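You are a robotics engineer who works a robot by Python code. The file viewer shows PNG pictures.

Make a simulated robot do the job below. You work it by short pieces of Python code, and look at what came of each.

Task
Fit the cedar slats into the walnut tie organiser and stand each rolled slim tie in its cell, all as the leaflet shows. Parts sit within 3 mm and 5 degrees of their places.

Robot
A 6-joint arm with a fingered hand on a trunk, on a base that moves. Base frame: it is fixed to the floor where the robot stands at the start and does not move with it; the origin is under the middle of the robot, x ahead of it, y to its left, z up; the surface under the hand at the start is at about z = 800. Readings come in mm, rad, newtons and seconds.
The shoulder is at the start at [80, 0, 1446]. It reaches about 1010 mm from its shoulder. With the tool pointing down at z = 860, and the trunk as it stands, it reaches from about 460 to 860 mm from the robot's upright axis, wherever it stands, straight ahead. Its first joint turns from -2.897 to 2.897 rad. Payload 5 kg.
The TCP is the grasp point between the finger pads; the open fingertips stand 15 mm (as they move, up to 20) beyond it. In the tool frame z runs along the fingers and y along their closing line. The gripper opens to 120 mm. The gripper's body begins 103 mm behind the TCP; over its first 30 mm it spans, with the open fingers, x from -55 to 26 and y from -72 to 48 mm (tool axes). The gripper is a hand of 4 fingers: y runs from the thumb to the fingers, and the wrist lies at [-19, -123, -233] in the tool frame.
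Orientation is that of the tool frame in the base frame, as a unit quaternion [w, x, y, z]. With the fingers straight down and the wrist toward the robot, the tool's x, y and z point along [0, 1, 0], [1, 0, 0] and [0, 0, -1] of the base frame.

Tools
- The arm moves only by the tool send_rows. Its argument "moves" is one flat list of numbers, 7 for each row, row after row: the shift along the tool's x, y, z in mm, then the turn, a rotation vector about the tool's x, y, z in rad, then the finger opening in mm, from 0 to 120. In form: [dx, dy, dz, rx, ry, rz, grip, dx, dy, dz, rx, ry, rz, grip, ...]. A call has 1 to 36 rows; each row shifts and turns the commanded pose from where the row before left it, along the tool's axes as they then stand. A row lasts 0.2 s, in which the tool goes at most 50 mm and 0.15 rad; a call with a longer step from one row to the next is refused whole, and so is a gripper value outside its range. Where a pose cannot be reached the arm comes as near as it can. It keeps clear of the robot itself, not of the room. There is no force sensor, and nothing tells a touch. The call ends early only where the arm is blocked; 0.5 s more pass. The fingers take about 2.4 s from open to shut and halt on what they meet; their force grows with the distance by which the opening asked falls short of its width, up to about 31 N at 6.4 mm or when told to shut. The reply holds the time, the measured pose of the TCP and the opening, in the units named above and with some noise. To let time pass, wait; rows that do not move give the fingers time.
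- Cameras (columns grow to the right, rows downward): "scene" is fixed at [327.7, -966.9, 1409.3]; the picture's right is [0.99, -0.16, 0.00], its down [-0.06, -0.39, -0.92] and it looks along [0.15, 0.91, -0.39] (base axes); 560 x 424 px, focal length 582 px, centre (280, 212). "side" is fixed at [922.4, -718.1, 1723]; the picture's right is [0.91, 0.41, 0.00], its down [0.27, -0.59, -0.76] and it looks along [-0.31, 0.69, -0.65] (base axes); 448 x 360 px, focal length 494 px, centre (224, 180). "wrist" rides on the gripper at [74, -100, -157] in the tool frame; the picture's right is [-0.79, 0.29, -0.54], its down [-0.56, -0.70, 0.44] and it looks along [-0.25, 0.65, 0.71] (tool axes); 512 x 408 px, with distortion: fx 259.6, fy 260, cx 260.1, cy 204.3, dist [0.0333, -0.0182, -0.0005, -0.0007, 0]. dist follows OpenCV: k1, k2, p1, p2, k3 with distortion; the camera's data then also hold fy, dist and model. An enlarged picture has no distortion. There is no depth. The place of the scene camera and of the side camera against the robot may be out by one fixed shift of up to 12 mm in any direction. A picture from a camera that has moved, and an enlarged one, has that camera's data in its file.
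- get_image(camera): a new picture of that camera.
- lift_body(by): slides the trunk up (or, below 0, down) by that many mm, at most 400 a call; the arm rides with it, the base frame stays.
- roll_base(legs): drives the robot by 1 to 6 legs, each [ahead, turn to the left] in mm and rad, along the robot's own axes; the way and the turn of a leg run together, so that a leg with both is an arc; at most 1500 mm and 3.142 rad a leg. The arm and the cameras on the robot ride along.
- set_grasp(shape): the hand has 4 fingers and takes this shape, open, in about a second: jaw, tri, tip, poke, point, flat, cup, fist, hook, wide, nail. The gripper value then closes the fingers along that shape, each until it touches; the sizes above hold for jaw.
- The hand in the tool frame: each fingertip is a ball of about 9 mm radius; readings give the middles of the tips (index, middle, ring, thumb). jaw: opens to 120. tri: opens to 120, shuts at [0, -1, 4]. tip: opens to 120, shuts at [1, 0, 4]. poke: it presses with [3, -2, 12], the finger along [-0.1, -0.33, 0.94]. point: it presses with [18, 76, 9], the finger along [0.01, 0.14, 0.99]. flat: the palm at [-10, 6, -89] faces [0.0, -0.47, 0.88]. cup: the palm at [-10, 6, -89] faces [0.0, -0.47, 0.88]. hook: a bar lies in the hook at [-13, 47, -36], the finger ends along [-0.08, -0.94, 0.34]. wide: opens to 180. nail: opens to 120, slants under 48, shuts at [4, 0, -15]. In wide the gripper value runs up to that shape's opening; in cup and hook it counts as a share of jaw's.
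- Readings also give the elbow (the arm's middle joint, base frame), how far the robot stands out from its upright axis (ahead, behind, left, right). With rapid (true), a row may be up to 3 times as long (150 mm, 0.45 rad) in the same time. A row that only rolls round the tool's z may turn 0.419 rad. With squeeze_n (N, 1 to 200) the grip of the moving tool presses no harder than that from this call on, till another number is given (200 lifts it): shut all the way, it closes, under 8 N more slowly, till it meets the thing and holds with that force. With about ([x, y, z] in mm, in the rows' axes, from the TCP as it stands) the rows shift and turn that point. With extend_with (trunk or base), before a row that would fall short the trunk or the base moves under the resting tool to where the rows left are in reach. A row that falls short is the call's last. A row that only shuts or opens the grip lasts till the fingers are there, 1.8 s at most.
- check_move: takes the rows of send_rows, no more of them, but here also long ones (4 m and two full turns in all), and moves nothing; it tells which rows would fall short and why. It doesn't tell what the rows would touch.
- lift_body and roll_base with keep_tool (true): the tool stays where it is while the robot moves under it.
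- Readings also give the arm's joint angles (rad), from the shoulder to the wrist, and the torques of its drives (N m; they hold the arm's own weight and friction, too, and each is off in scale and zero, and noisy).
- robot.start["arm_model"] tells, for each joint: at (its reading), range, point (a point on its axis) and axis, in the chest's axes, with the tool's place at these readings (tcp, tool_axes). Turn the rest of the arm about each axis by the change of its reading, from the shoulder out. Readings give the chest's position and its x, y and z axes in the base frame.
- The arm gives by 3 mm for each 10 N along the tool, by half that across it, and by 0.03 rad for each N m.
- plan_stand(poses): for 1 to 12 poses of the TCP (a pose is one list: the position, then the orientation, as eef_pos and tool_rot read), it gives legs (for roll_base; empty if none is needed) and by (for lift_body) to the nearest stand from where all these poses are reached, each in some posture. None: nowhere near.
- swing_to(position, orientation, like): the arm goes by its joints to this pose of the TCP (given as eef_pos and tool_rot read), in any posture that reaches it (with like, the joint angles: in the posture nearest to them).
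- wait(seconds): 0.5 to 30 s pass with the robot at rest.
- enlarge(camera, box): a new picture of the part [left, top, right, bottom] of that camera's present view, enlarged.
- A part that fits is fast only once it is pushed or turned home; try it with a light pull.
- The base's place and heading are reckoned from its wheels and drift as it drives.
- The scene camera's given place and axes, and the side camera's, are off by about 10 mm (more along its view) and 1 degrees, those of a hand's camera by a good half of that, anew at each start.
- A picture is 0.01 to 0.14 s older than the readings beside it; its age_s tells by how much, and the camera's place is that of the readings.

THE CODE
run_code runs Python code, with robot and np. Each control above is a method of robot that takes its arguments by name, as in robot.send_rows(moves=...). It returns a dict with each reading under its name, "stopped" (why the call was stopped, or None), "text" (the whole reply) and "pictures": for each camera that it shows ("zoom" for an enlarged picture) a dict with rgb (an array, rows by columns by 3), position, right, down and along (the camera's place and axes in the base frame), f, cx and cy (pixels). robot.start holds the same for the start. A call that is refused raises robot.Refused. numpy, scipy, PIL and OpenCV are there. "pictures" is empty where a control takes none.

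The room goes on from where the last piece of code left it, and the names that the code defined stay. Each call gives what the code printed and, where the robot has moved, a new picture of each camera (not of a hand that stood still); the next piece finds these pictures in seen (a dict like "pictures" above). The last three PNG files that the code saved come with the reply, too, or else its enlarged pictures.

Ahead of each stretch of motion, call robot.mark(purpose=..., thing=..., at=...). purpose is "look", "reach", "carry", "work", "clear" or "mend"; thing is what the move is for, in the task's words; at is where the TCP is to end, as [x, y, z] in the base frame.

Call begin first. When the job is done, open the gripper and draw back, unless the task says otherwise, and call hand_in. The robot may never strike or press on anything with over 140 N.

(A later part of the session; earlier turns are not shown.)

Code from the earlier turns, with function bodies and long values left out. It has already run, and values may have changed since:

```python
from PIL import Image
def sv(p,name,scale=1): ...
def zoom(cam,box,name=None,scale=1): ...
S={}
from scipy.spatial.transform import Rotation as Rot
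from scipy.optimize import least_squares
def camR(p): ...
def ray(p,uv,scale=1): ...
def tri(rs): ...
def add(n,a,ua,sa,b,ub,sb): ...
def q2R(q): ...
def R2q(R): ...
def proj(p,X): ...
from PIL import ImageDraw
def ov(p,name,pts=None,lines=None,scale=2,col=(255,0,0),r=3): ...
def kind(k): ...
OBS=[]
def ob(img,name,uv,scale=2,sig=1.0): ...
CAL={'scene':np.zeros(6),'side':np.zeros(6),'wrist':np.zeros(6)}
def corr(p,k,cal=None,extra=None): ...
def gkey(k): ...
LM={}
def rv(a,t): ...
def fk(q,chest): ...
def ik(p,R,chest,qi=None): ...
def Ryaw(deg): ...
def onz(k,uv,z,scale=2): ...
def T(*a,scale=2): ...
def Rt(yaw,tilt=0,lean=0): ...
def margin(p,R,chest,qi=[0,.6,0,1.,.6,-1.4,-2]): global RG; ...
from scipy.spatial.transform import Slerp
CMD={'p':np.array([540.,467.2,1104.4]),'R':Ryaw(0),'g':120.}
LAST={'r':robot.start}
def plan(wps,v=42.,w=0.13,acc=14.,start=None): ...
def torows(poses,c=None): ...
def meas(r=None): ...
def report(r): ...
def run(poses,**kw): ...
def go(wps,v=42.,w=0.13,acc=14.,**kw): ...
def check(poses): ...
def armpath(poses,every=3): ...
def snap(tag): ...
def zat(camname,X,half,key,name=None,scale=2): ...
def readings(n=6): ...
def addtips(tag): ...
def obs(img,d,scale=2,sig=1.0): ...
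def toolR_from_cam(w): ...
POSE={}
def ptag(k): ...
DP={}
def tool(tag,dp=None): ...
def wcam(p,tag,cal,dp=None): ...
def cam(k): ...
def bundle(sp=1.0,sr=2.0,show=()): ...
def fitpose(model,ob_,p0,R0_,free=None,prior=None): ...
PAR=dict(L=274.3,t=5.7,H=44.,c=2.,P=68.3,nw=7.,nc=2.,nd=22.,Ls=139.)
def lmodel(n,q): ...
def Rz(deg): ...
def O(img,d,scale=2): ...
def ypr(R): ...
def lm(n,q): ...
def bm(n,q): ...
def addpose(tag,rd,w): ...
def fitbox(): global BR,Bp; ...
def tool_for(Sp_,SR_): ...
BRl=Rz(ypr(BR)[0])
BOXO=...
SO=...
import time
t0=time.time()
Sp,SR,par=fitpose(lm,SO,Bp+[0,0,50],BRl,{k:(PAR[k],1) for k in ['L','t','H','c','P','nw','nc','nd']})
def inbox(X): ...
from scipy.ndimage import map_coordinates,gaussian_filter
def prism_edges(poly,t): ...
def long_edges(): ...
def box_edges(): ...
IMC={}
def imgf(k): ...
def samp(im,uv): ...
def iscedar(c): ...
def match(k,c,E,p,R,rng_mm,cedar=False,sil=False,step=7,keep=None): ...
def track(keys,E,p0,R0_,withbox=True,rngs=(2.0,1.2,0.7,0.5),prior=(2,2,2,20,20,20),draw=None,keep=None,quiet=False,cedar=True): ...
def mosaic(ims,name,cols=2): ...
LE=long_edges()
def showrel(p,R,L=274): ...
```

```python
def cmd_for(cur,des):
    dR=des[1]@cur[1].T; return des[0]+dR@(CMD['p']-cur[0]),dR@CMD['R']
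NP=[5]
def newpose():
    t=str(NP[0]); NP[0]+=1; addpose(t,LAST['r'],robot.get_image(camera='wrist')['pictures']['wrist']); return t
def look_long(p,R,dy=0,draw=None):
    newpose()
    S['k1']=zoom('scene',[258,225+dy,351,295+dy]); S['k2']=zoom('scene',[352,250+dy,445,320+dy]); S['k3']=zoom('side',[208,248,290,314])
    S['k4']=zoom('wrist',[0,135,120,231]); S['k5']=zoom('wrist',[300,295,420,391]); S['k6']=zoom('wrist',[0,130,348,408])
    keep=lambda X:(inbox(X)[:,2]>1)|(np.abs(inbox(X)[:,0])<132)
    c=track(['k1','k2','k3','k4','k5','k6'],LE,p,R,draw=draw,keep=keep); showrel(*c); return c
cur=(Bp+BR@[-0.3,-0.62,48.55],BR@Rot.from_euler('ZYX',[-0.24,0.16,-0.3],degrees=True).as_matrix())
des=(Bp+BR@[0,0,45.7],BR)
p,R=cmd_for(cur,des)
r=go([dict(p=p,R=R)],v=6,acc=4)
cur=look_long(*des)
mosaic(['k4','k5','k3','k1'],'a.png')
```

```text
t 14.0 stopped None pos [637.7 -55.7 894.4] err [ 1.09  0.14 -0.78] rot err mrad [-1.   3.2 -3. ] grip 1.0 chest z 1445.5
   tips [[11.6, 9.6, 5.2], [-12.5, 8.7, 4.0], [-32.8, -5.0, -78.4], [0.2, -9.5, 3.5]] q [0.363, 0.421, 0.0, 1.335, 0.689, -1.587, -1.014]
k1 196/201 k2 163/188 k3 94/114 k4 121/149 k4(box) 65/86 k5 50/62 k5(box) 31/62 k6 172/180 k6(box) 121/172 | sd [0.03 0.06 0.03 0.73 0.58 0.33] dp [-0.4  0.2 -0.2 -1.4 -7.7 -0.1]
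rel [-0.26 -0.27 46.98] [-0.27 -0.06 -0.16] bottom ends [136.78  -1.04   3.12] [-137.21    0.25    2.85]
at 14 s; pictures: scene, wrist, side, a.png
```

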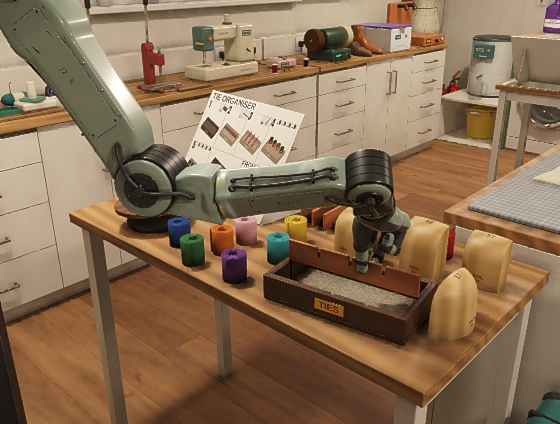

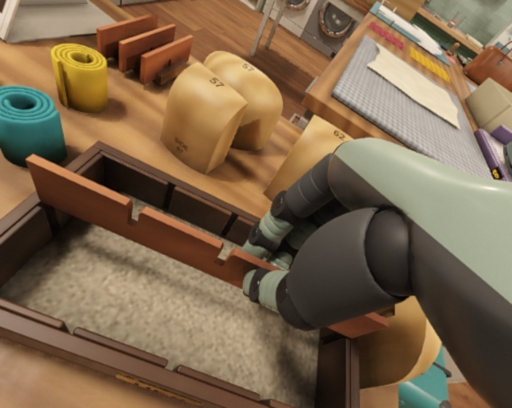

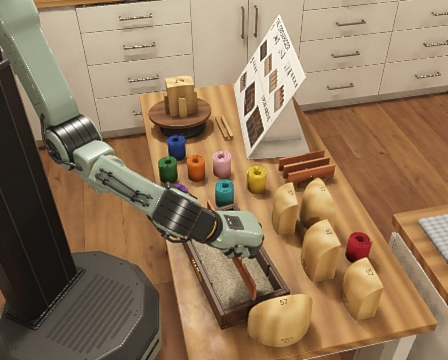

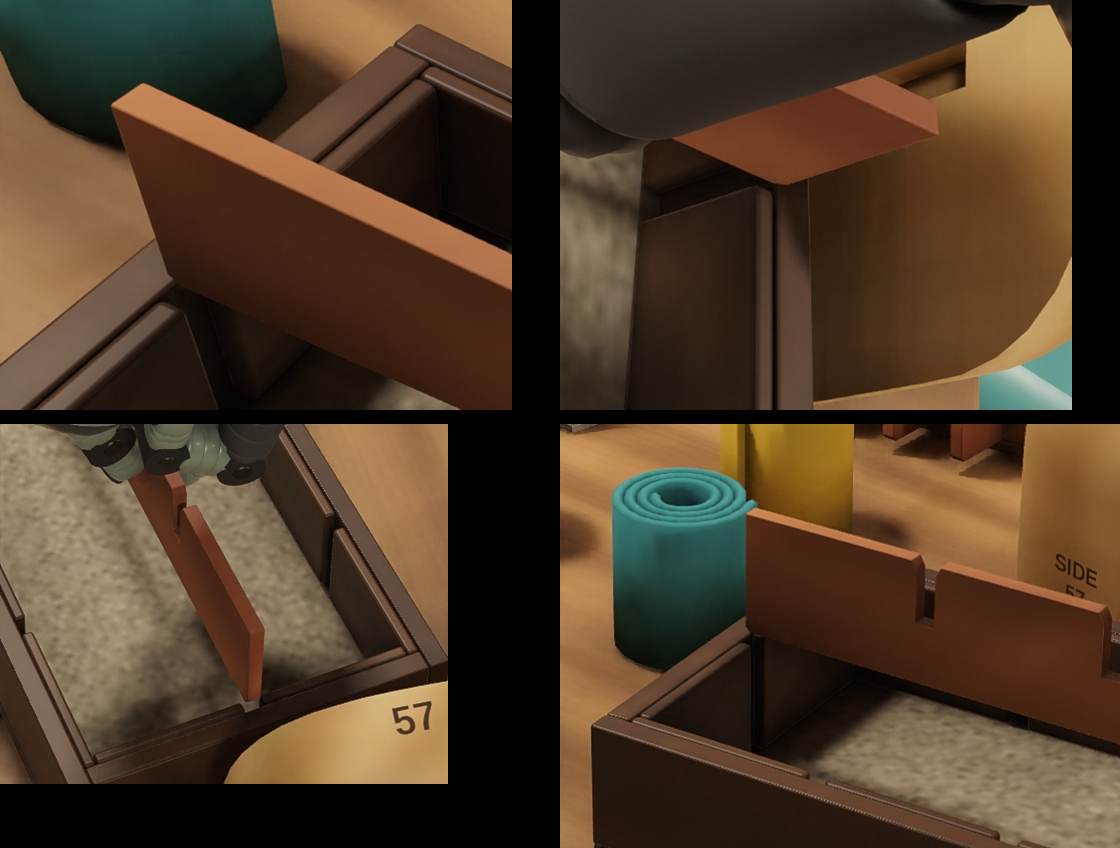

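```python
p,R=cmd_for(cur,(Bp+BR@[0,0.05,45.5],BR))
path=plan([dict(p=p,R=R,r=0),dict(p=p+[0,0,-8])],v=3.5,acc=4)
print(len(path)); r=run(path)
cur=look_long(Bp+BR@[0,0,38],BR)
mosaic(['k4','k5','k3','k1'],'a.png')
```

```text
3
t 14.9 stopped None pos [635.9 -55.5 884.5] err [-0.4   0.31 -1.23] rot err mrad [4.7 2.4 1.1] grip 1.0 chest z 1445.5
   tips [[11.6, 9.6, 5.2], [-12.5, 8.7, 4.0], [-32.8, -5.0, -78.4], [0.2, -9.5, 3.5]] q [0.361, 0.422, 0.0, 1.307, 0.691, -1.573, -1.037]
k1 188/197 k2 154/182 k3 79/105 k4 104/120 k4(box) 60/81 k5 44/59 k5(box) 40/60 k6 166/172 k6(box) 124/172 | sd [0.03 0.06 0.03 0.79 0.6  0.37] dp [ 0.6  0.2  0.3 -0.1 -5.3 -1.3]
rel [ 0.14 -0.18 38.83] [ 0.2  -1.89 -0.16] bottom ends [138.52   0.18  -0.63] [-135.33   -0.79   -9.67]
at 15 s; pictures: scene, wrist, side, a.png
```

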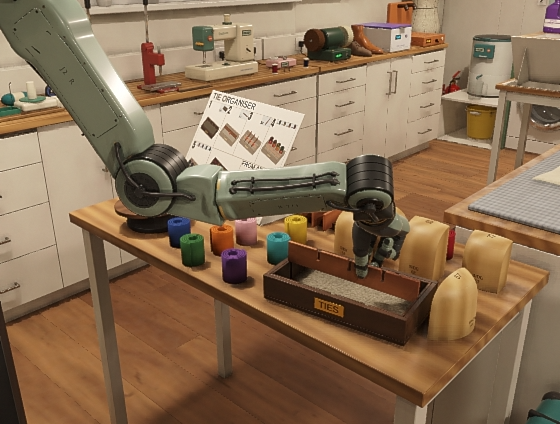

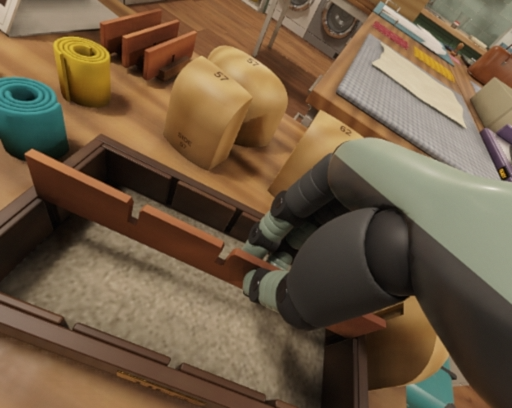

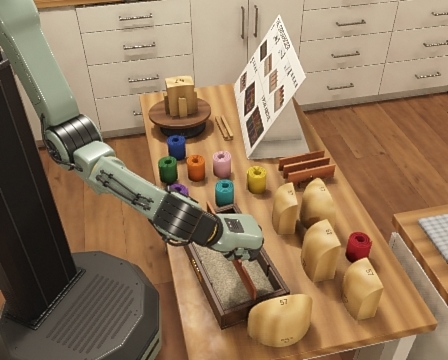

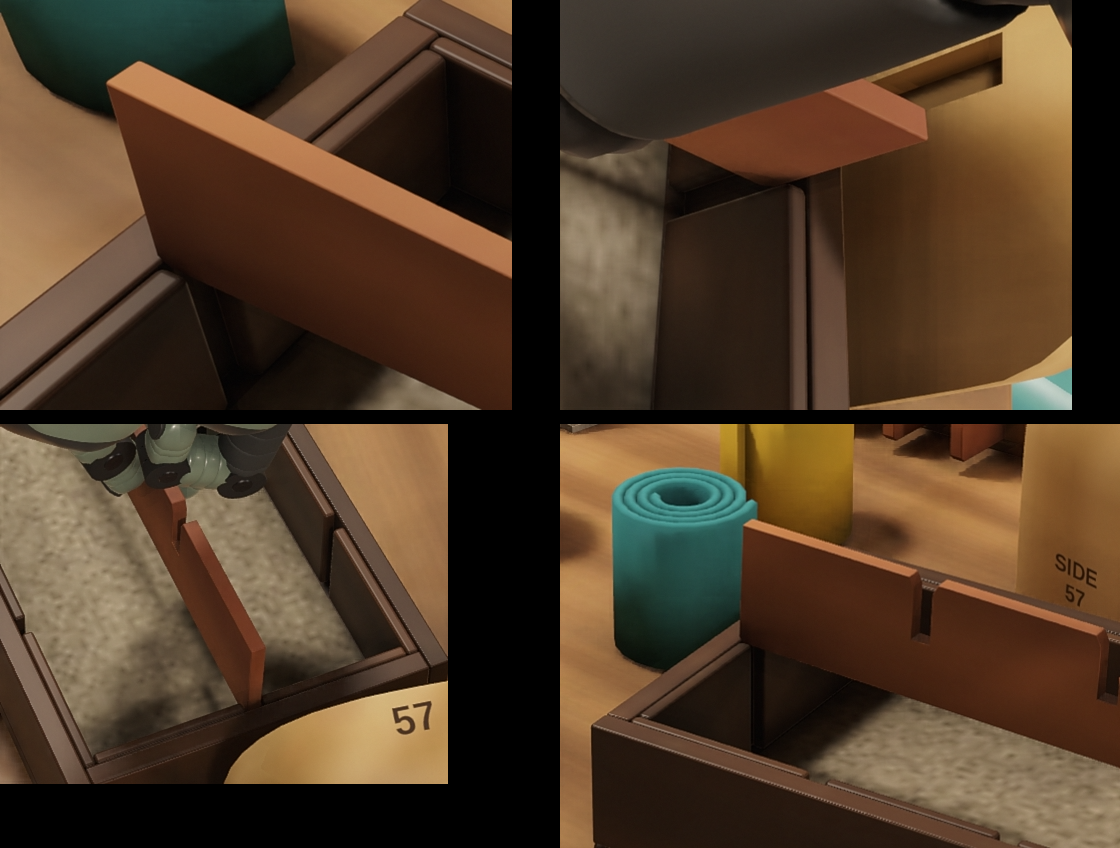

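```python
def E3(y,p,r): return Rot.from_euler('ZYX',[y,p,r],degrees=True).as_matrix()
robot.mark(purpose='mend',thing='long cedar slat',at=[636.,-56.,884.])
w1=cmd_for(cur,(Bp+BR@[-1.4,0.05,39.0],BR@E3(0.15,-1.8,0)))
w2=cmd_for(cur,(Bp+BR@[-0.3,0.05,36.0],BR@E3(0.1,0,0)))
path=[(w1[0],w1[1],0.),(w1[0],w1[1],0.)]
sl=Slerp([0,1],Rot.from_matrix([w1[1],w2[1]]))
for s in (.25,.5,.75,1): path.append((w1[0]+(w2[0]-w1[0])*s,sl(s).as_matrix(),0.))
r=run(path)
cur=look_long(Bp+BR@[-0.2,0,36.5],BR@E3(0,-0.3,0))
mosaic(['k4','k5','k3','k1'],'a.png')
```

```text
t 16.5 stopped None pos [637.3 -55.4 883.2] err [ 0.68  1.14 -0.75] rot err mrad [0.5 1.5 4.2] grip 1.0 chest z 1445.5
   tips [[11.6, 9.6, 5.2], [-12.5, 8.7, 4.0], [-32.8, -5.0, -78.4], [0.2, -9.5, 3.5]] q [0.356, 0.405, 0.0, 1.339, 0.672, -1.555, -1.047]
k1 188/195 k2 166/195 k3 93/108 k4 75/100 k4(box) 55/75 k5 39/57 k5(box) 42/58 k6 163/169 k6(box) 122/173 | sd [0.03 0.05 0.03 0.74 0.61 0.4 ] dp [-0.1 -0.1  0.3 -0.4 -5.  -2.1]
rel [ 0.13  0.16 35.64] [0.02 1.11 0.1 ] bottom ends [136.26   0.3  -11.  ] [-137.69    0.18   -5.7 ]
at 17 s; pictures: scene, wrist, side, a.png
```

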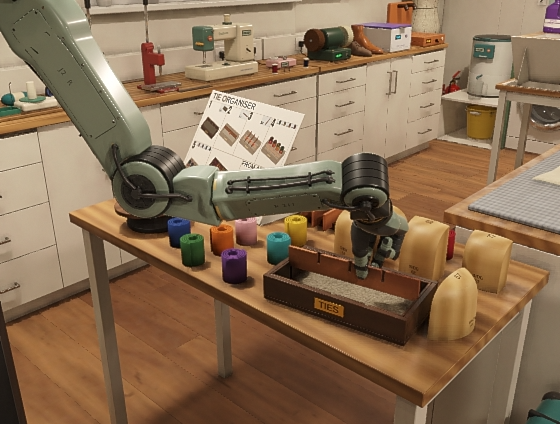

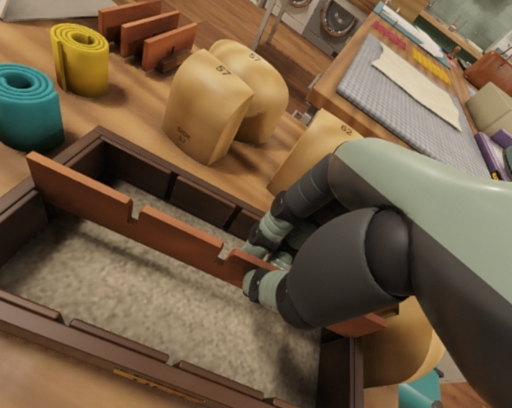

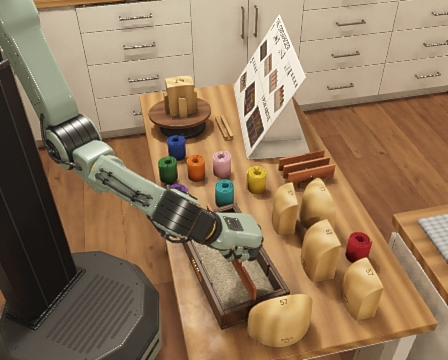

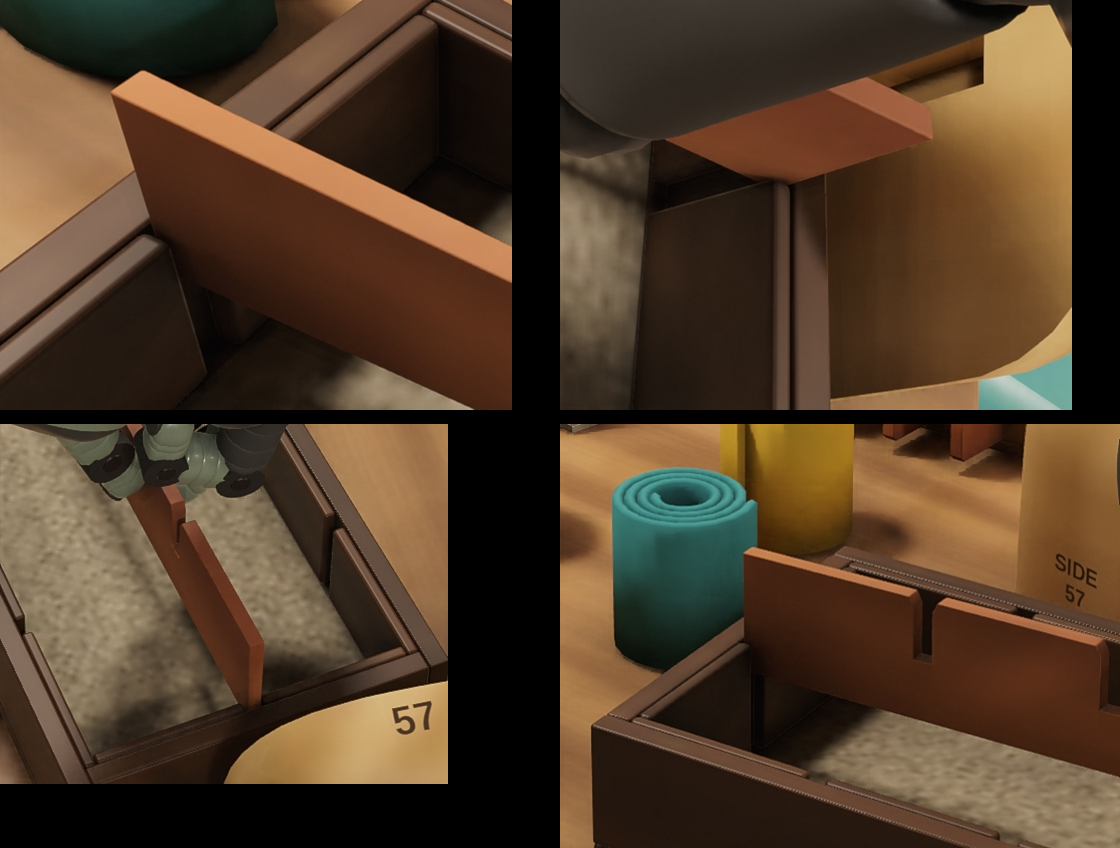

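```python
robot.mark(purpose='carry',thing='long cedar slat',at=[636.,-56.,848.])
w1=cmd_for(cur,(Bp+BR@[0,0,30],BR@E3(0,0.05,0))); w2=cmd_for(cur,(Bp+BR@[0,0,0.8],BR@E3(0,0.05,0)))
r=go([dict(p=w1[0],R=w1[1],r=0,v=4),dict(p=w2[0],R=w2[1])],v=8,acc=4)
cur=look_long(Bp+BR@[0,0,1],BR,dy=15)
mosaic(['k2','k5','k3','k1'],'a.png'); print(r['joint torques'])
```

```text
t 18.2 stopped None pos [637.  -55.9 847.7] err [ 0.26  0.49 -0.81] rot err mrad [-4.  -3.6  3.9] grip 1.0 chest z 1445.5
   tips [[11.6, 9.6, 5.2], [-12.5, 8.7, 4.0], [-32.8, -5.0, -78.4], [0.2, -9.5, 3.5]] q [0.358, 0.41, 0.0, 1.222, 0.682, -1.478, -1.11]
k1 126/144 k2 126/146 k3 45/56 k4 66/66 k4(box) 52/77 k5 18/20 k5(box) 52/80 k6 107/111 k6(box) 122/135 | sd [0.04 0.07 0.04 0.75 0.73 0.63] dp [-0.1  0.3  0.2  2.  -7.5 -2.3]
rel [-0.04 -0.01  0.28] [ 0.24 -0.19 -3.66] bottom ends [137.12  -2.26 -43.17] [-136.88   -3.39  -44.1 ]
[-1.55, 21.86, -0.86, 11.47, 1.27, 0.49, 0.31]
at 18 s; pictures: scene, wrist, side, a.png
```

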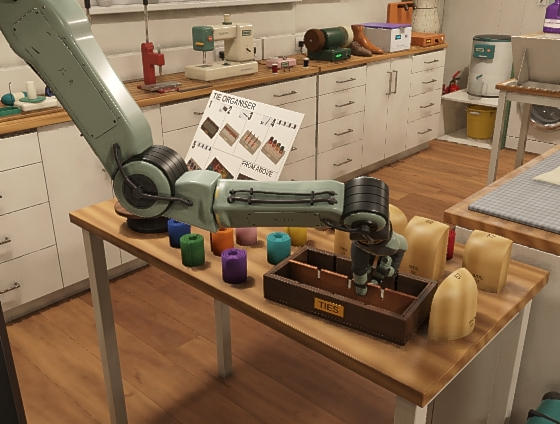

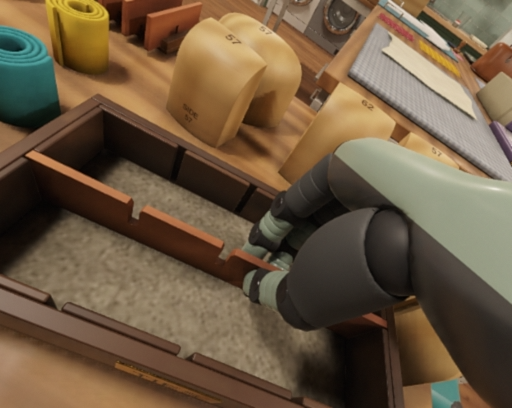

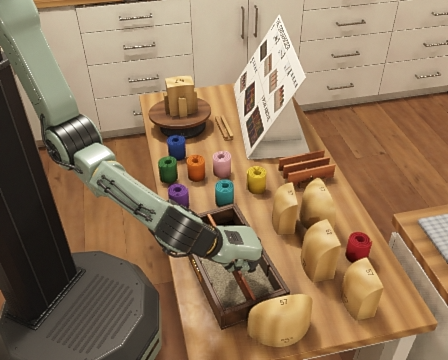

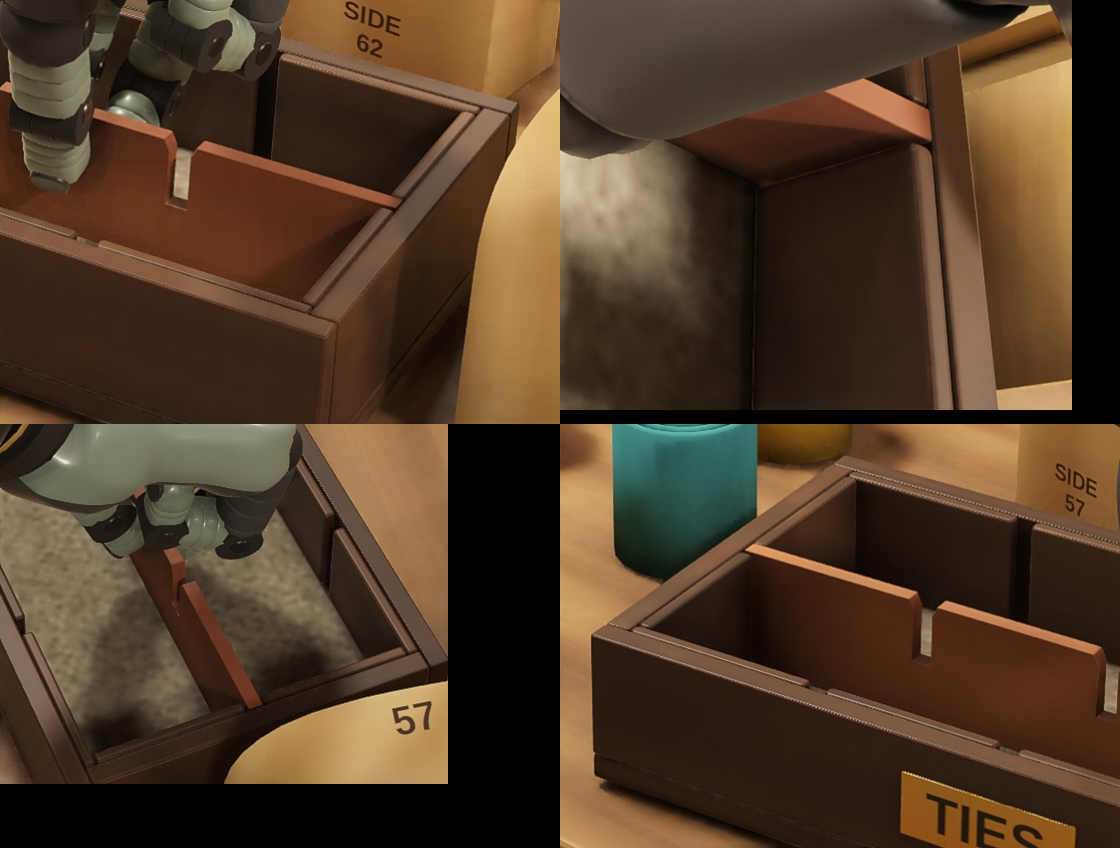

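```python
def short_edges(L):
    H,c,nw,nc,nd=44,2,7,2,22
    pl=[(-L/2,0),(L/2,0),(L/2,-H+c),(L/2-c,-H),(nw/2+nc,-H),(nw/2,-H+nc),(nw/2,-nd),(-nw/2,-nd),(-nw/2,-H+nc),(-nw/2-nc,-H),(-L/2+c,-H),(-L/2,-H+c)]
    return prism_edges(pl,5.6)
SL={}
for s in 'ABC':
    P4=np.array([LM[s+k] for k in('00','01','10','11')]); d=(P4[2]+P4[3]-P4[0]-P4[1])/2
    SL[s]=(P4.mean(0),Rz(np.degrees(np.arctan2(d[1],d[0])))); print(s,SL[s][0],ypr(SL[s][1]),np.linalg.norm(d))
SE=short_edges(138)
# obstacle points
def segpts(a,b,n=30): return np.linspace(a,b,n)
lfTL=LM['lfTR']+LM['lfBL']-LM['lfBR']
OBST={'leaflet':np.concatenate([segpts(LM['lfBR']+(LM['lfBL']-LM['lfBR'])*s,LM['lfTR']+(lfTL-LM['lfTR'])*s) for s in np.linspace(0,1,30)])}
def block(a,b,th,ztop):
    a=np.array(a[:2]);b=np.array(b[:2]);d=(b-a)/np.linalg.norm(b-a);n=np.array([d[1],-d[0]]); P=[]
    for s in np.linspace(0,1,8):
        for u in np.linspace(0,1,5):
            for f in np.linspace(0,1,8): P.append(np.r_[a+(b-a)*s+n*th*u,800+f*(ztop-800)*np.sqrt(1-(0.8*u)**2)])
    return np.array(P)
OBST['p1']=block(LM['p1a'],LM['p1b'],48,907);OBST['p2']=block(LM['p2a'],LM['p2b'],52,921);OBST['p3']=block(LM['p3a'],LM['p3b'],48,907)
OBST['p4']=block([745,265],[805,180],55,909); OBST['p5']=block([792,-85],[725,-160],-55,908)
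OBST['core']=np.array([[x,y,z] for x,y in[LM['h0'][:2],LM['h1'][:2],LM['h2'][:2],(LM['h0']+LM['h2']-LM['h1'])[:2],(LM['h1']+LM['h2'])[:2]/2] for z in np.linspace(865,970,8)])
def handsph(g):
    o=g/2; Sx=[]
    def cap(a,b,r): Sx.extend([np.r_[p,r] for p in np.linspace(a,b,5)])
    cap((0,-9.5-o,3.5),(0,-21.6-o*.85,-26),10.5); cap((0,-21.6-o*.85,-26),(0,-39-o*.55,-66),13); cap((0,-39-o*.55,-66),(0,-50,-115),19)
    for x in(12,-12): cap((x,9.5+o,4.5),(x,24+o*.8,-8),10); cap((x,24+o*.8,-8),(x,38+o*.6,-35),11); cap((x,38+o*.6,-35),(x,36,-95),13)
    cap((-33,-8,-53),(-40,22,-45),11); cap((-40,22,-45),(-36,32,-95),13)
    for x in(-38,-15,8): cap((x,30,-105),(x,-55,-145),20)
    cap((-15,-70,-160),(-19,-123,-233),48)
    return np.array(Sx)
def clear(poses,extra=None,names=None):
    out={}; q=np.array(LAST['r']['joint angles']); ch=np.array(LAST['r']['chest position'])
    for i,(p,R,g) in enumerate(poses):
        H=handsph(g); 
        if extra is not None: H=np.r_[H,extra]
        X=p+H[:,:3]@R.T; rr=H[:,3]
        q,e,pts=ik(p,R,ch,q); A=np.r_[np.linspace(pts[1],pts[2],8),np.linspace(pts[2],pts[4],10)]; X=np.r_[X,A]; rr=np.r_[rr,np.full(8,70),np.full(10,58)]
        for k,P in OBST.items():
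            d=(np.linalg.norm(X[:,None]-P[None],axis=2)-rr[:,None]).min()
            if d<out.get(k,(1e9,))[0]: out[k]=(round(d),i)
    print('clearance',{k:v for k,v in out.items() if v[0]<60})
def short_grasp(s,tilt,depth=9.,along=31.5):
    c,Rs=SL[s]; yaw=ypr(Rs)[0]+90; R=Rt(yaw,tilt)
    th=c-along*Rs[:,0]+[0,0,-depth]; th=th+Rs[:,0]*1.4
    return th-R@[0,0,3.5],R
gp,gR=short_grasp('A',-25); hov=gp-27*gR[:,2]; print(gp,hov)
p0=CMD['p']
path=[(p0,CMD['R'],16.)]+plan([dict(p=p0+[0,0,45],g=16,v=25,r=25),dict(p=[612,120,975],R=Rt(95,-10),g=13,r=80),dict(p=gp-110*gR[:,2]-12*gR[:,1],R=gR,g=12,r=45),dict(p=hov,R=gR,g=12,v=25)],start=dict(CMD,g=16.),v=45)
armpath(path,4); clear(path+[(gp,gR,12)]); check(path)
```

```text
A [650.95 389.22 850.17] [41.64  0.    0.  ] 138.7006603064144
B [673.37 363.87 850.28] [41.48  0.    0.  ] 138.49527978434622
C [695.99 338.35 850.28] [41.51  0.    0.  ] 138.6156575708192
[627.35 368.24 844.35] [618.82 360.65 868.82]
0 [637. -56. 849.] 16 e 0.0 [ 0.36  0.41  1.23  0.68 -1.48 -1.1 ] elb [ 266.  -70. 1087.] wr [ 586. -190. 1070.]
4 [633. -29. 906.] 16 e 0.0 [ 0.31  0.4   1.41  0.69 -1.63 -1.09] elb [ 265.  -60. 1086.] wr [ 589. -164. 1129.]
8 [619.  68. 950.] 14 e 0.0 [ 0.12  0.39  1.57  0.7  -1.78 -1.33] elb [ 272.  -24. 1085.] wr [ 598.  -63. 1178.]
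12 [608. 191. 964.] 13 e 0.0 [-0.11  0.42  1.56  0.72 -1.8  -1.61] elb [ 282.   21. 1090.] wr [ 606.   57. 1192.]
16 [604. 324. 935.] 12 e 0.0 [-0.32  0.51  1.3   0.76 -1.68 -1.99] elb [ 303.   72. 1110.] wr [ 625.  178. 1154.]
20 [619. 361. 869.] 12 e 0.0 [-0.37  0.59  0.97  0.76 -1.46 -2.13] elb [ 323.   93. 1130.] wr [ 640.  215. 1088.]
clearance {'leaflet': (19, 20)}
21 rows: every row is in reach
fingertips at the last pose, as now bent (base frame): [[608.0, 363.0, 859.0], [623.0, 377.0, 870.0], [620.0, 356.0, 953.0], [627.0, 355.0, 866.0]]
at 18 s; pictures: scene, wrist, side
```

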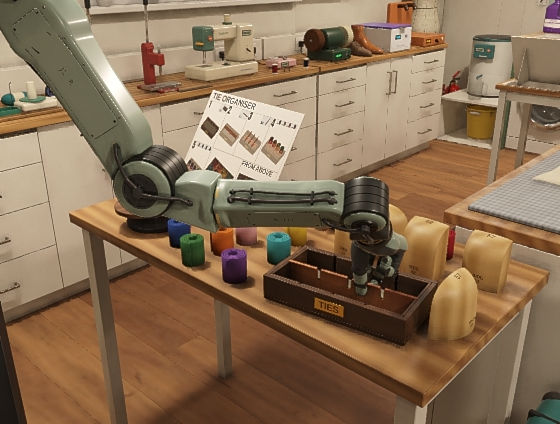

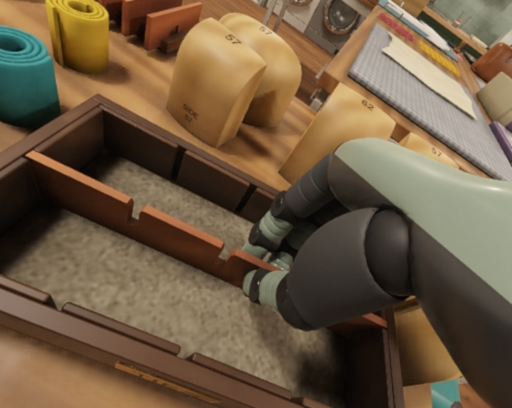

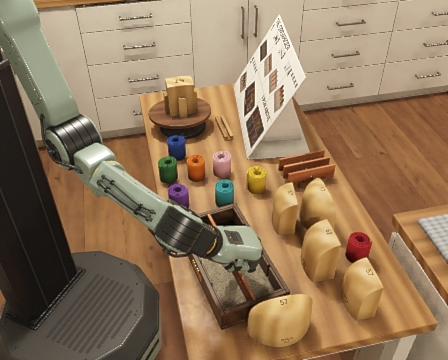

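```python
hov=gp-36*gR[:,2]
robot.mark(purpose='clear',thing='long cedar slat',at=list(map(float,p0+[0,0,45])))
r=run([(p0,CMD['R'],12.)])
robot.mark(purpose='reach',thing='short cedar slat',at=list(map(float,gp)))
path=plan([dict(p=p0+[0,0,50],v=25,r=25),dict(p=[612,120,975],R=Rt(95,-10),r=80),dict(p=gp-115*gR[:,2]-12*gR[:,1],R=gR,r=45),dict(p=hov,R=gR,v=25)],v=45)
clear(path); r=run(path)
t=newpose()
zat('scene',SL['B'][0]+[-10,0,5],47,'k1'); zat('side',SL['B'][0]+[-10,0,5],40,'k2'); S['k3']=zoom('wrist',[130,170,330,329]); S['k4']=zoom('scene',[262,235,442,345])
mosaic(['k1','k2','k3','k4'],'a.png')
```

```text
t 19.7 stopped None pos [636.6 -55.7 847.6] err [-0.14  0.69 -0.91] rot err mrad [-4.8 -5.4  3.8] grip 12.2 chest z 1445.5
   tips [[11.5, 14.8, 4.6], [-11.1, 14.2, 5.1], [-33.6, -9.4, -68.2], [0.0, -15.8, 3.2]] q [0.358, 0.41, 0.0, 1.223, 0.682, -1.478, -1.11]
clearance {'leaflet': (20, 19)}
t 24.2 stopped None pos [615.6 359.3 875.9] err [-0.38  1.17 -1.07] rot err mrad [-5.6 -1.3 -1.5] grip 12.9 chest z 1445.5
   tips [[11.5, 14.8, 4.6], [-11.1, 14.2, 5.1], [-32.9, -8.3, -65.6], [0.0, -15.8, 3.2]] q [-0.367, 0.583, 0.0, 1.007, 0.75, -1.482, -2.103]
at 24 s; pictures: scene, wrist, side, a.png
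```

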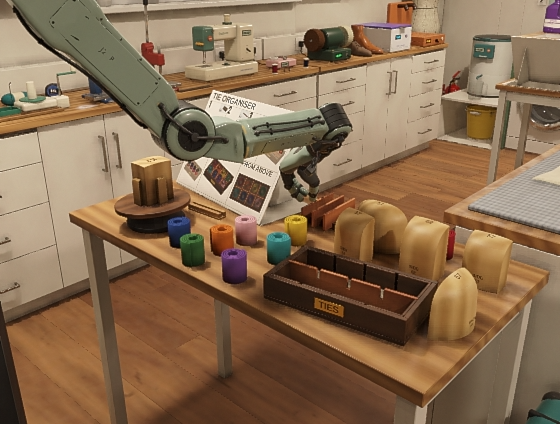

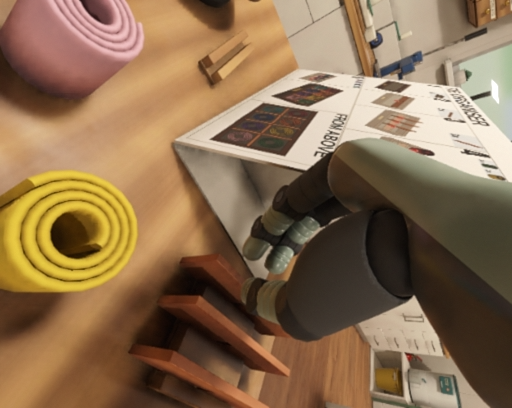

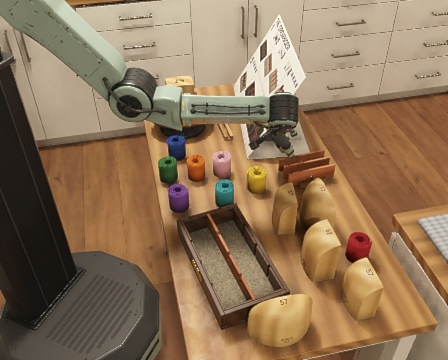

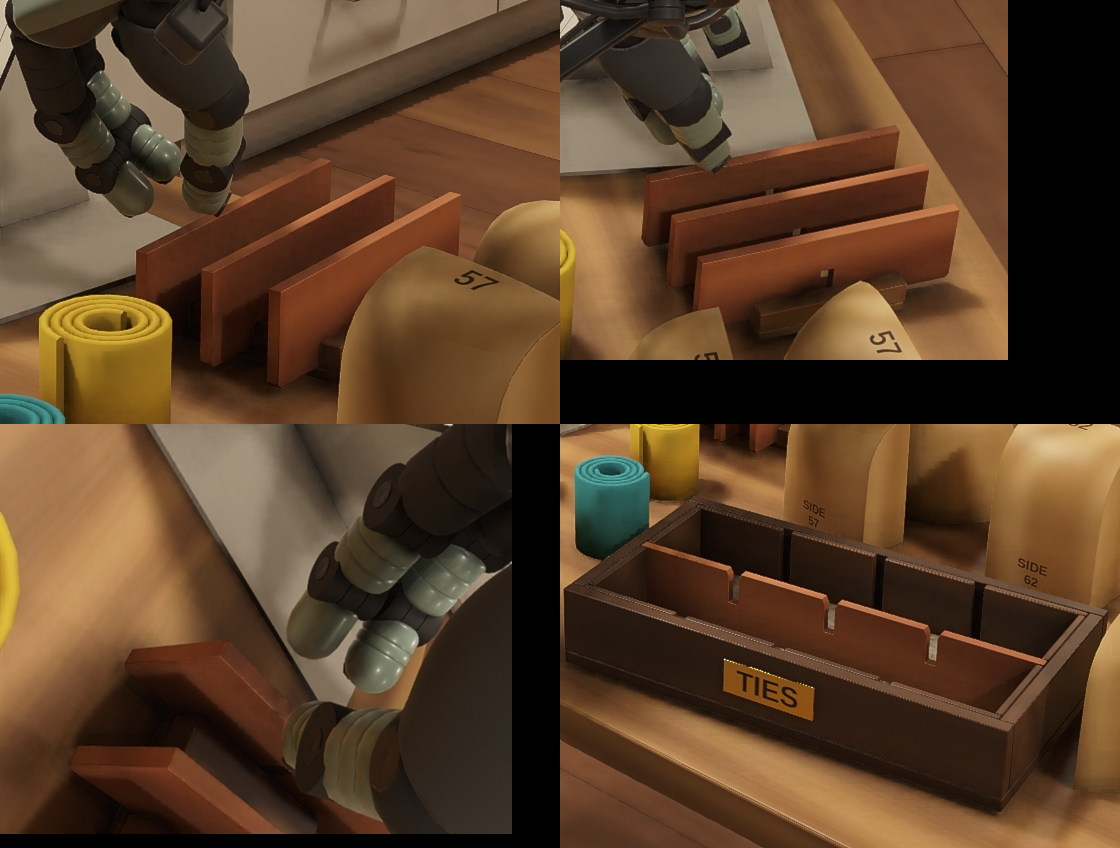

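```python
S['k5']=zoom('wrist',[120,240,330,408]); S['yel_w']=zoom('wrist',[0,160,170,296]); S['pink_w']=zoom('wrist',[0,0,160,128])
SE=short_edges(138.4)
for s in 'ABC':
    SL[s]=track(['short_scene','short_side','i_wr'],SE,*SL[s],withbox=False,rngs=(1.0,0.7,0.5)); print(s,SL[s][0],ypr(SL[s][1]))
def wfit(keys,objs,rngs=(2.5,1.5,0.8,0.5),draw=None):
    tag=ptag(keys[0]); x=DP.get(tag,np.zeros(6)).copy()
    for rg in rngs:
        M=[]
        for k in keys:
            for E,p,R,kw in objs:
                m=match(k,wcam(S[k],tag,CAL,x),E,p,R,rg,**kw)
                if m: M.append((k,p+m[0]@R.T,m[1],m[2]))
        def res(x): return np.concatenate([((proj(wcam(S[k],tag,CAL,x),X)-uv)*nn).sum(1)/0.8 for k,X,uv,nn in M]+[x/[1,1,1,3,3,3]])
        s=least_squares(res,x,loss='cauchy',f_scale=max(1,1.5*rg)); x=s.x
    DP[tag]=x; e=s.fun[:-6]; print('wfit',(abs(e)<1.5).sum(),len(e),x)
    if draw:
        ims=[]
        for k in keys:
            im=Image.fromarray(S[k]['rgb']); d=ImageDraw.Draw(im)
            for kk,X,uv,nn in M:
                if kk==k:
                    for u,v in proj(cam(k),X): d.point((u-.5,v-.5),fill=(0,255,0))
            ims.append(im)
        mosaic(ims,draw)
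    return tool(tag)
tp,tR=wfit(['k5'],[(SE,*SL[s],dict(cedar=True)) for s in 'ABC'],draw='a.png')
print('true-cmd',tp-CMD['p'],Rot.from_matrix(tR@CMD['R'].T).as_rotvec()*1000)
c,Rs=SL['A']; print('tips in slat frame',(tp+np.array(r['fingertips'])@tR.T-c)@Rs)
S['k1']=zoom('scene',[258,240,351,310]); S['k2']=zoom('scene',[352,262,445,350]); S['k3']=zoom('side',[172,198,262,270]); S['k4']=zoom('side',[203,260,293,332])
bb=track(['k1','k2','k3','k4'],box_edges(),Bp,BR,cedar=False,rngs=(1,.7,.5)); print('box now',inbox(bb[0]),ypr(BR.T@bb[1]))
bb=track(['bl_scene','br_scene','bl_side','br_side'],box_edges(),Bp,BR,cedar=False,rngs=(1,.7,.5)); print('box before',inbox(bb[0]),ypr(BR.T@bb[1]))
LS=track(['k1','k2','k3','k4'],LE,Bp,BR,keep=lambda X:(inbox(X)[:,2]>-30)&(abs(inbox(X)[:,0])<132),rngs=(1,.7,.5)); showrel(*LS)
```

```text
short_scene 60/63 short_side 88/95 i_wr 102/105 | sd [0.07 0.23 0.13 3.86 3.3  1.1 ] dp [ 0.1  0.1 -0.4 -1.2  1.1 -0. ]
A [651.14 389.44 850.07] [41.43 -0.12  1.41]
short_scene 94/99 short_side 103/106 i_wr 120/125 | sd [0.05 0.16 0.1  2.24 2.15 0.88] dp [ 0.3  0.4 -0.5 -0.8  3.7 -0.5]
B [673.61 363.76 850.39] [41.49  0.01  0.86]
short_scene 96/105 short_side 124/127 i_wr 135/135 | sd [0.05 0.17 0.11 1.93 1.39 0.81] dp [ 0.3  0.3 -0.6 -0.   4.7 -0.4]
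C [696.15 338.47 850.27] [41.49 -0.03  0.55]
wfit 278 315 [ 1.9   1.53  0.8   5.18 11.63  0.49]
true-cmd [ 0.72  2.72 -0.15] [ 1.67 13.35  1.43]
tips in slat frame [[-53.33  16.64  17.66]
 [-32.54  16.27  26.53]
 [-41.74  -5.21 100.25]
 [-43.28 -13.82  24.12]]
k1 143/302 k2 154/257 k3 155/268 k4 126/206 | sd [0.03 0.05 0.03 0.22 0.24 0.28] dp 
box now [[0.28 0.14 0.04]] [-0.06  0.08 -0.13]
bl_scene 148/323 br_scene 159/260 bl_side 219/273 br_side 167/206 | sd [0.02 0.04 0.03 0.22 0.24 0.23] dp 
box before [[ 0.62 -0.32 -0.36]] [0.05 0.04 0.23]
k1 71/108 k2 120/137 k3 89/99 k4 59/66 | sd [0.04 0.05 0.04 3.81 3.52 0.51] dp 
rel [ 0.33  0.18 -0.09] [ 0.1   0.02 -1.54] bottom ends [137.32  -0.77 -44.13] [-136.68   -1.24  -44.02]
at 24 s; pictures: a.png
```

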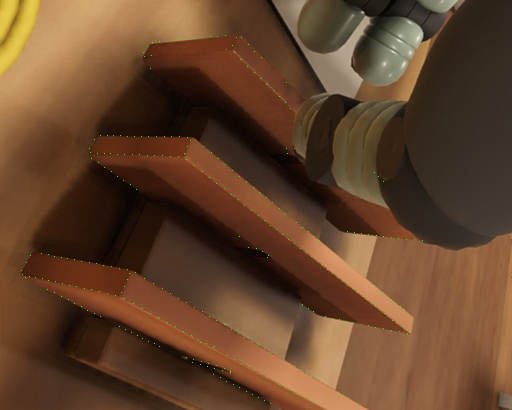

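```python
def circ(p,X,rad,n=40):
    d=X-np.array(p['position']); d/=np.linalg.norm(d); a=np.cross(d,[0,0,1]); a/=np.linalg.norm(a); b=np.cross(d,a)
    t=np.linspace(0,2*np.pi,n); return X+rad*(np.cos(t)[:,None]*a+np.sin(t)[:,None]*b)
zat('scene',tp,25,'k1'); zat('side',tp,25,'k2')
tw=tp+np.array(r['fingertips'])@tR.T; ims=[]
for k in ['k1','k2']:
    c_=cam(k); ov(c_,'t.png',lines=[circ(c_,x,9.5) for x in tw[[0,1,3]]],scale=1,col=(255,255,0)); ims.append(Image.open('t.png').copy())
mosaic(ims,'a.png'); import os; os.remove('t.png')
print(Rot.from_matrix(q2R(r['tool_rot'])@POSE[t]['R'].T).as_rotvec()*1000, POSE[t]['pc']-POSE[t]['p'])
```

```text
[-2.11 -3.01 -2.38] [-2.    0.04  0.31]
at 24 s; pictures: a.png
```

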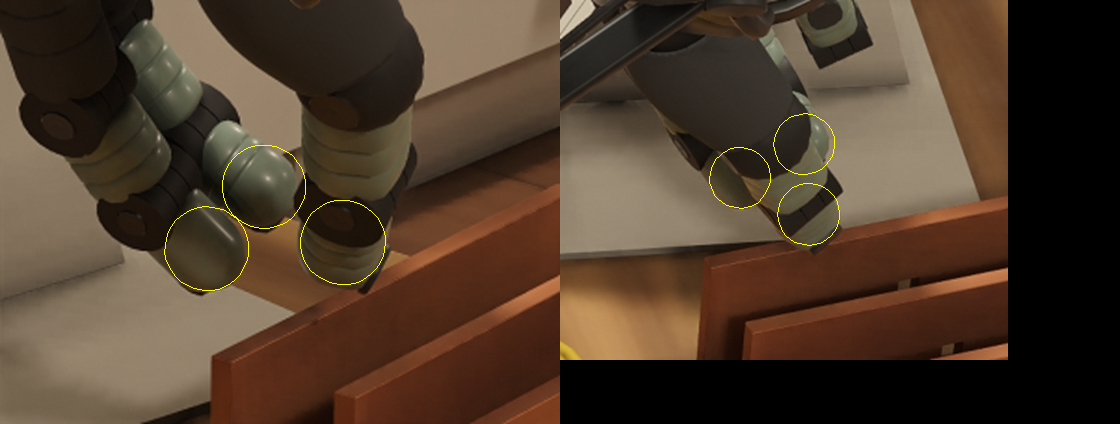

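```python
gp,gR=short_grasp('A',-25); gp=gp+0.6*gR[:,1]
def cmd_tool(cur,des,rotgain=1.0):
    dR=Rot.from_rotvec(rotgain*Rot.from_matrix(des[1]@cur[1].T).as_rotvec()).as_matrix(); return CMD['p']+des[0]-cur[0],dR@CMD['R']
p,R=cmd_tool((tp,tR),(gp,gR),0.6)
path=plan([dict(p=p-24*gR[:,2],R=R,r=5),dict(p=p,R=R)],v=12,acc=6)
r=run(path)
zat('scene',gp,32,'k1'); zat('side',gp,32,'k2'); S['k3']=zoom('wrist',[150,190,350,349])
mosaic(['k1','k2','k3'],'a.png')
```

```text
t 25.6 stopped None pos [626.8 367.7 844.6] err [0.46 1.43 0.27] rot err mrad [-4.2  0.2  1.4] grip 12.9 chest z 1445.5
   tips [[11.5, 14.8, 4.6], [-11.1, 14.2, 5.1], [-32.9, -8.3, -65.6], [0.0, -15.8, 3.2]] q [-0.375, 0.642, 0.0, 0.808, 0.761, -1.368, -2.199]
at 26 s; pictures: scene, wrist, side, a.png
```

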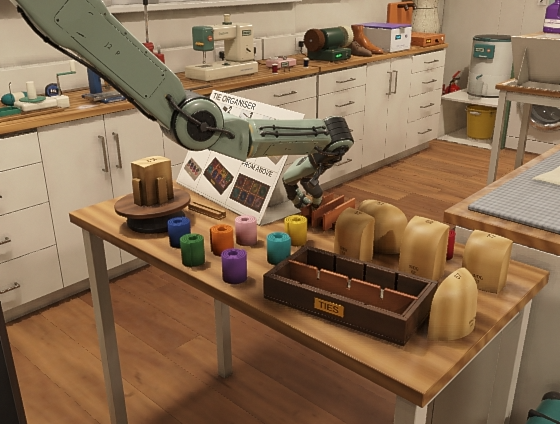

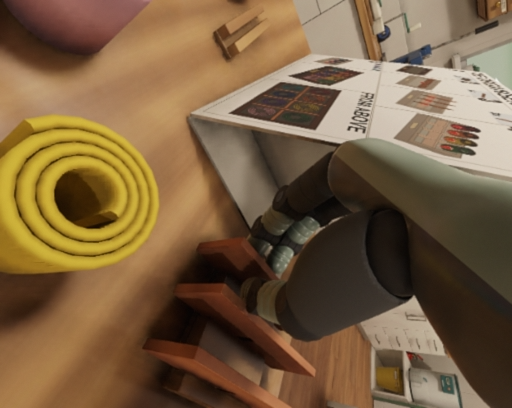

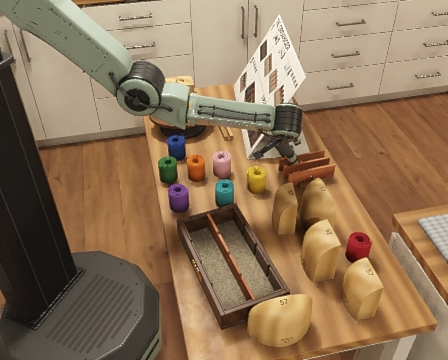

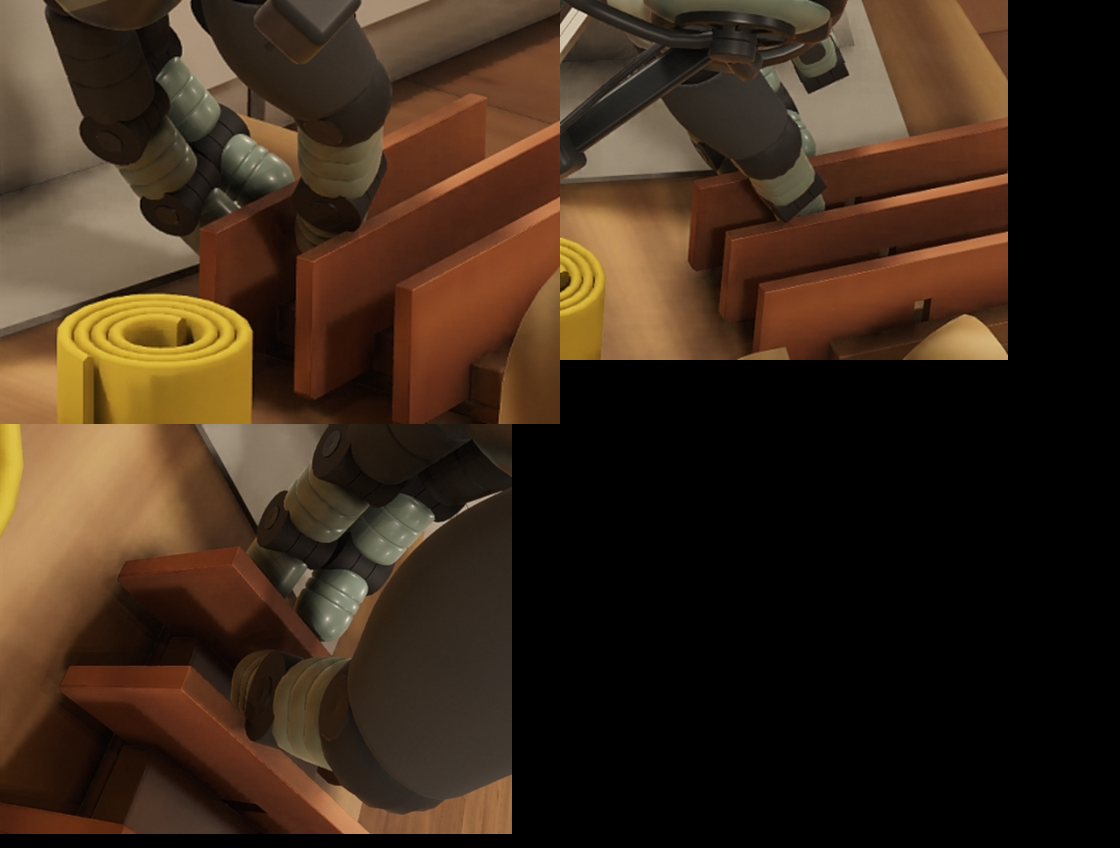

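```python
t=newpose(); S['k5']=zoom('wrist',[130,230,350,405])
DP[t]=np.array([1,1,0.5,4,10,0.])
tp,tR=wfit(['k5'],[(SE,*SL[s],dict(cedar=True)) for s in 'ABC'])
print('true-cmd',tp-CMD['p'],Rot.from_matrix(tR@CMD['R'].T).as_rotvec()*1000)
c,Rs=SL['A']; ts=(tp+np.array(r['fingertips'])@tR.T-c)@Rz(ypr(Rs)[0]); print('tips in slat frame',ts)
if ts[1,2]<-4.5 and abs(ts[0,1]+ts[3,1])<4:
    r=run([(CMD['p'],CMD['R'],0.)],squeeze_n=22)
    zat('scene',gp,32,'k1'); zat('side',gp,32,'k2'); S['k3']=zoom('wrist',[150,190,350,349])
    mosaic(['k1','k2','k3'],'a.png')
```

```text
wfit 272 321 [ 0.84  0.78  0.54  5.49 10.42  3.05]
true-cmd [0.37 2.94 0.64] [ 2.01 10.24  4.26]
tips in slat frame [[-40.26  15.78 -14.08]
 [-19.56  15.26  -5.01]
 [-29.49  -7.45  68.24]
 [-30.28 -14.79  -8.03]]
t 26.9 stopped None pos [626.6 367.3 844.5] err [0.26 1.03 0.17] rot err mrad [-4.2  0.2  1.4] grip 0.2 chest z 1445.5
   tips [[11.2, 8.2, 4.6], [-11.0, 9.3, 3.3], [-33.5, -7.0, -70.8], [-0.5, -11.5, 2.8]] q [-0.375, 0.642, 0.0, 0.81, 0.761, -1.368, -2.199]
at 27 s; pictures: scene, wrist, side, a.png
```

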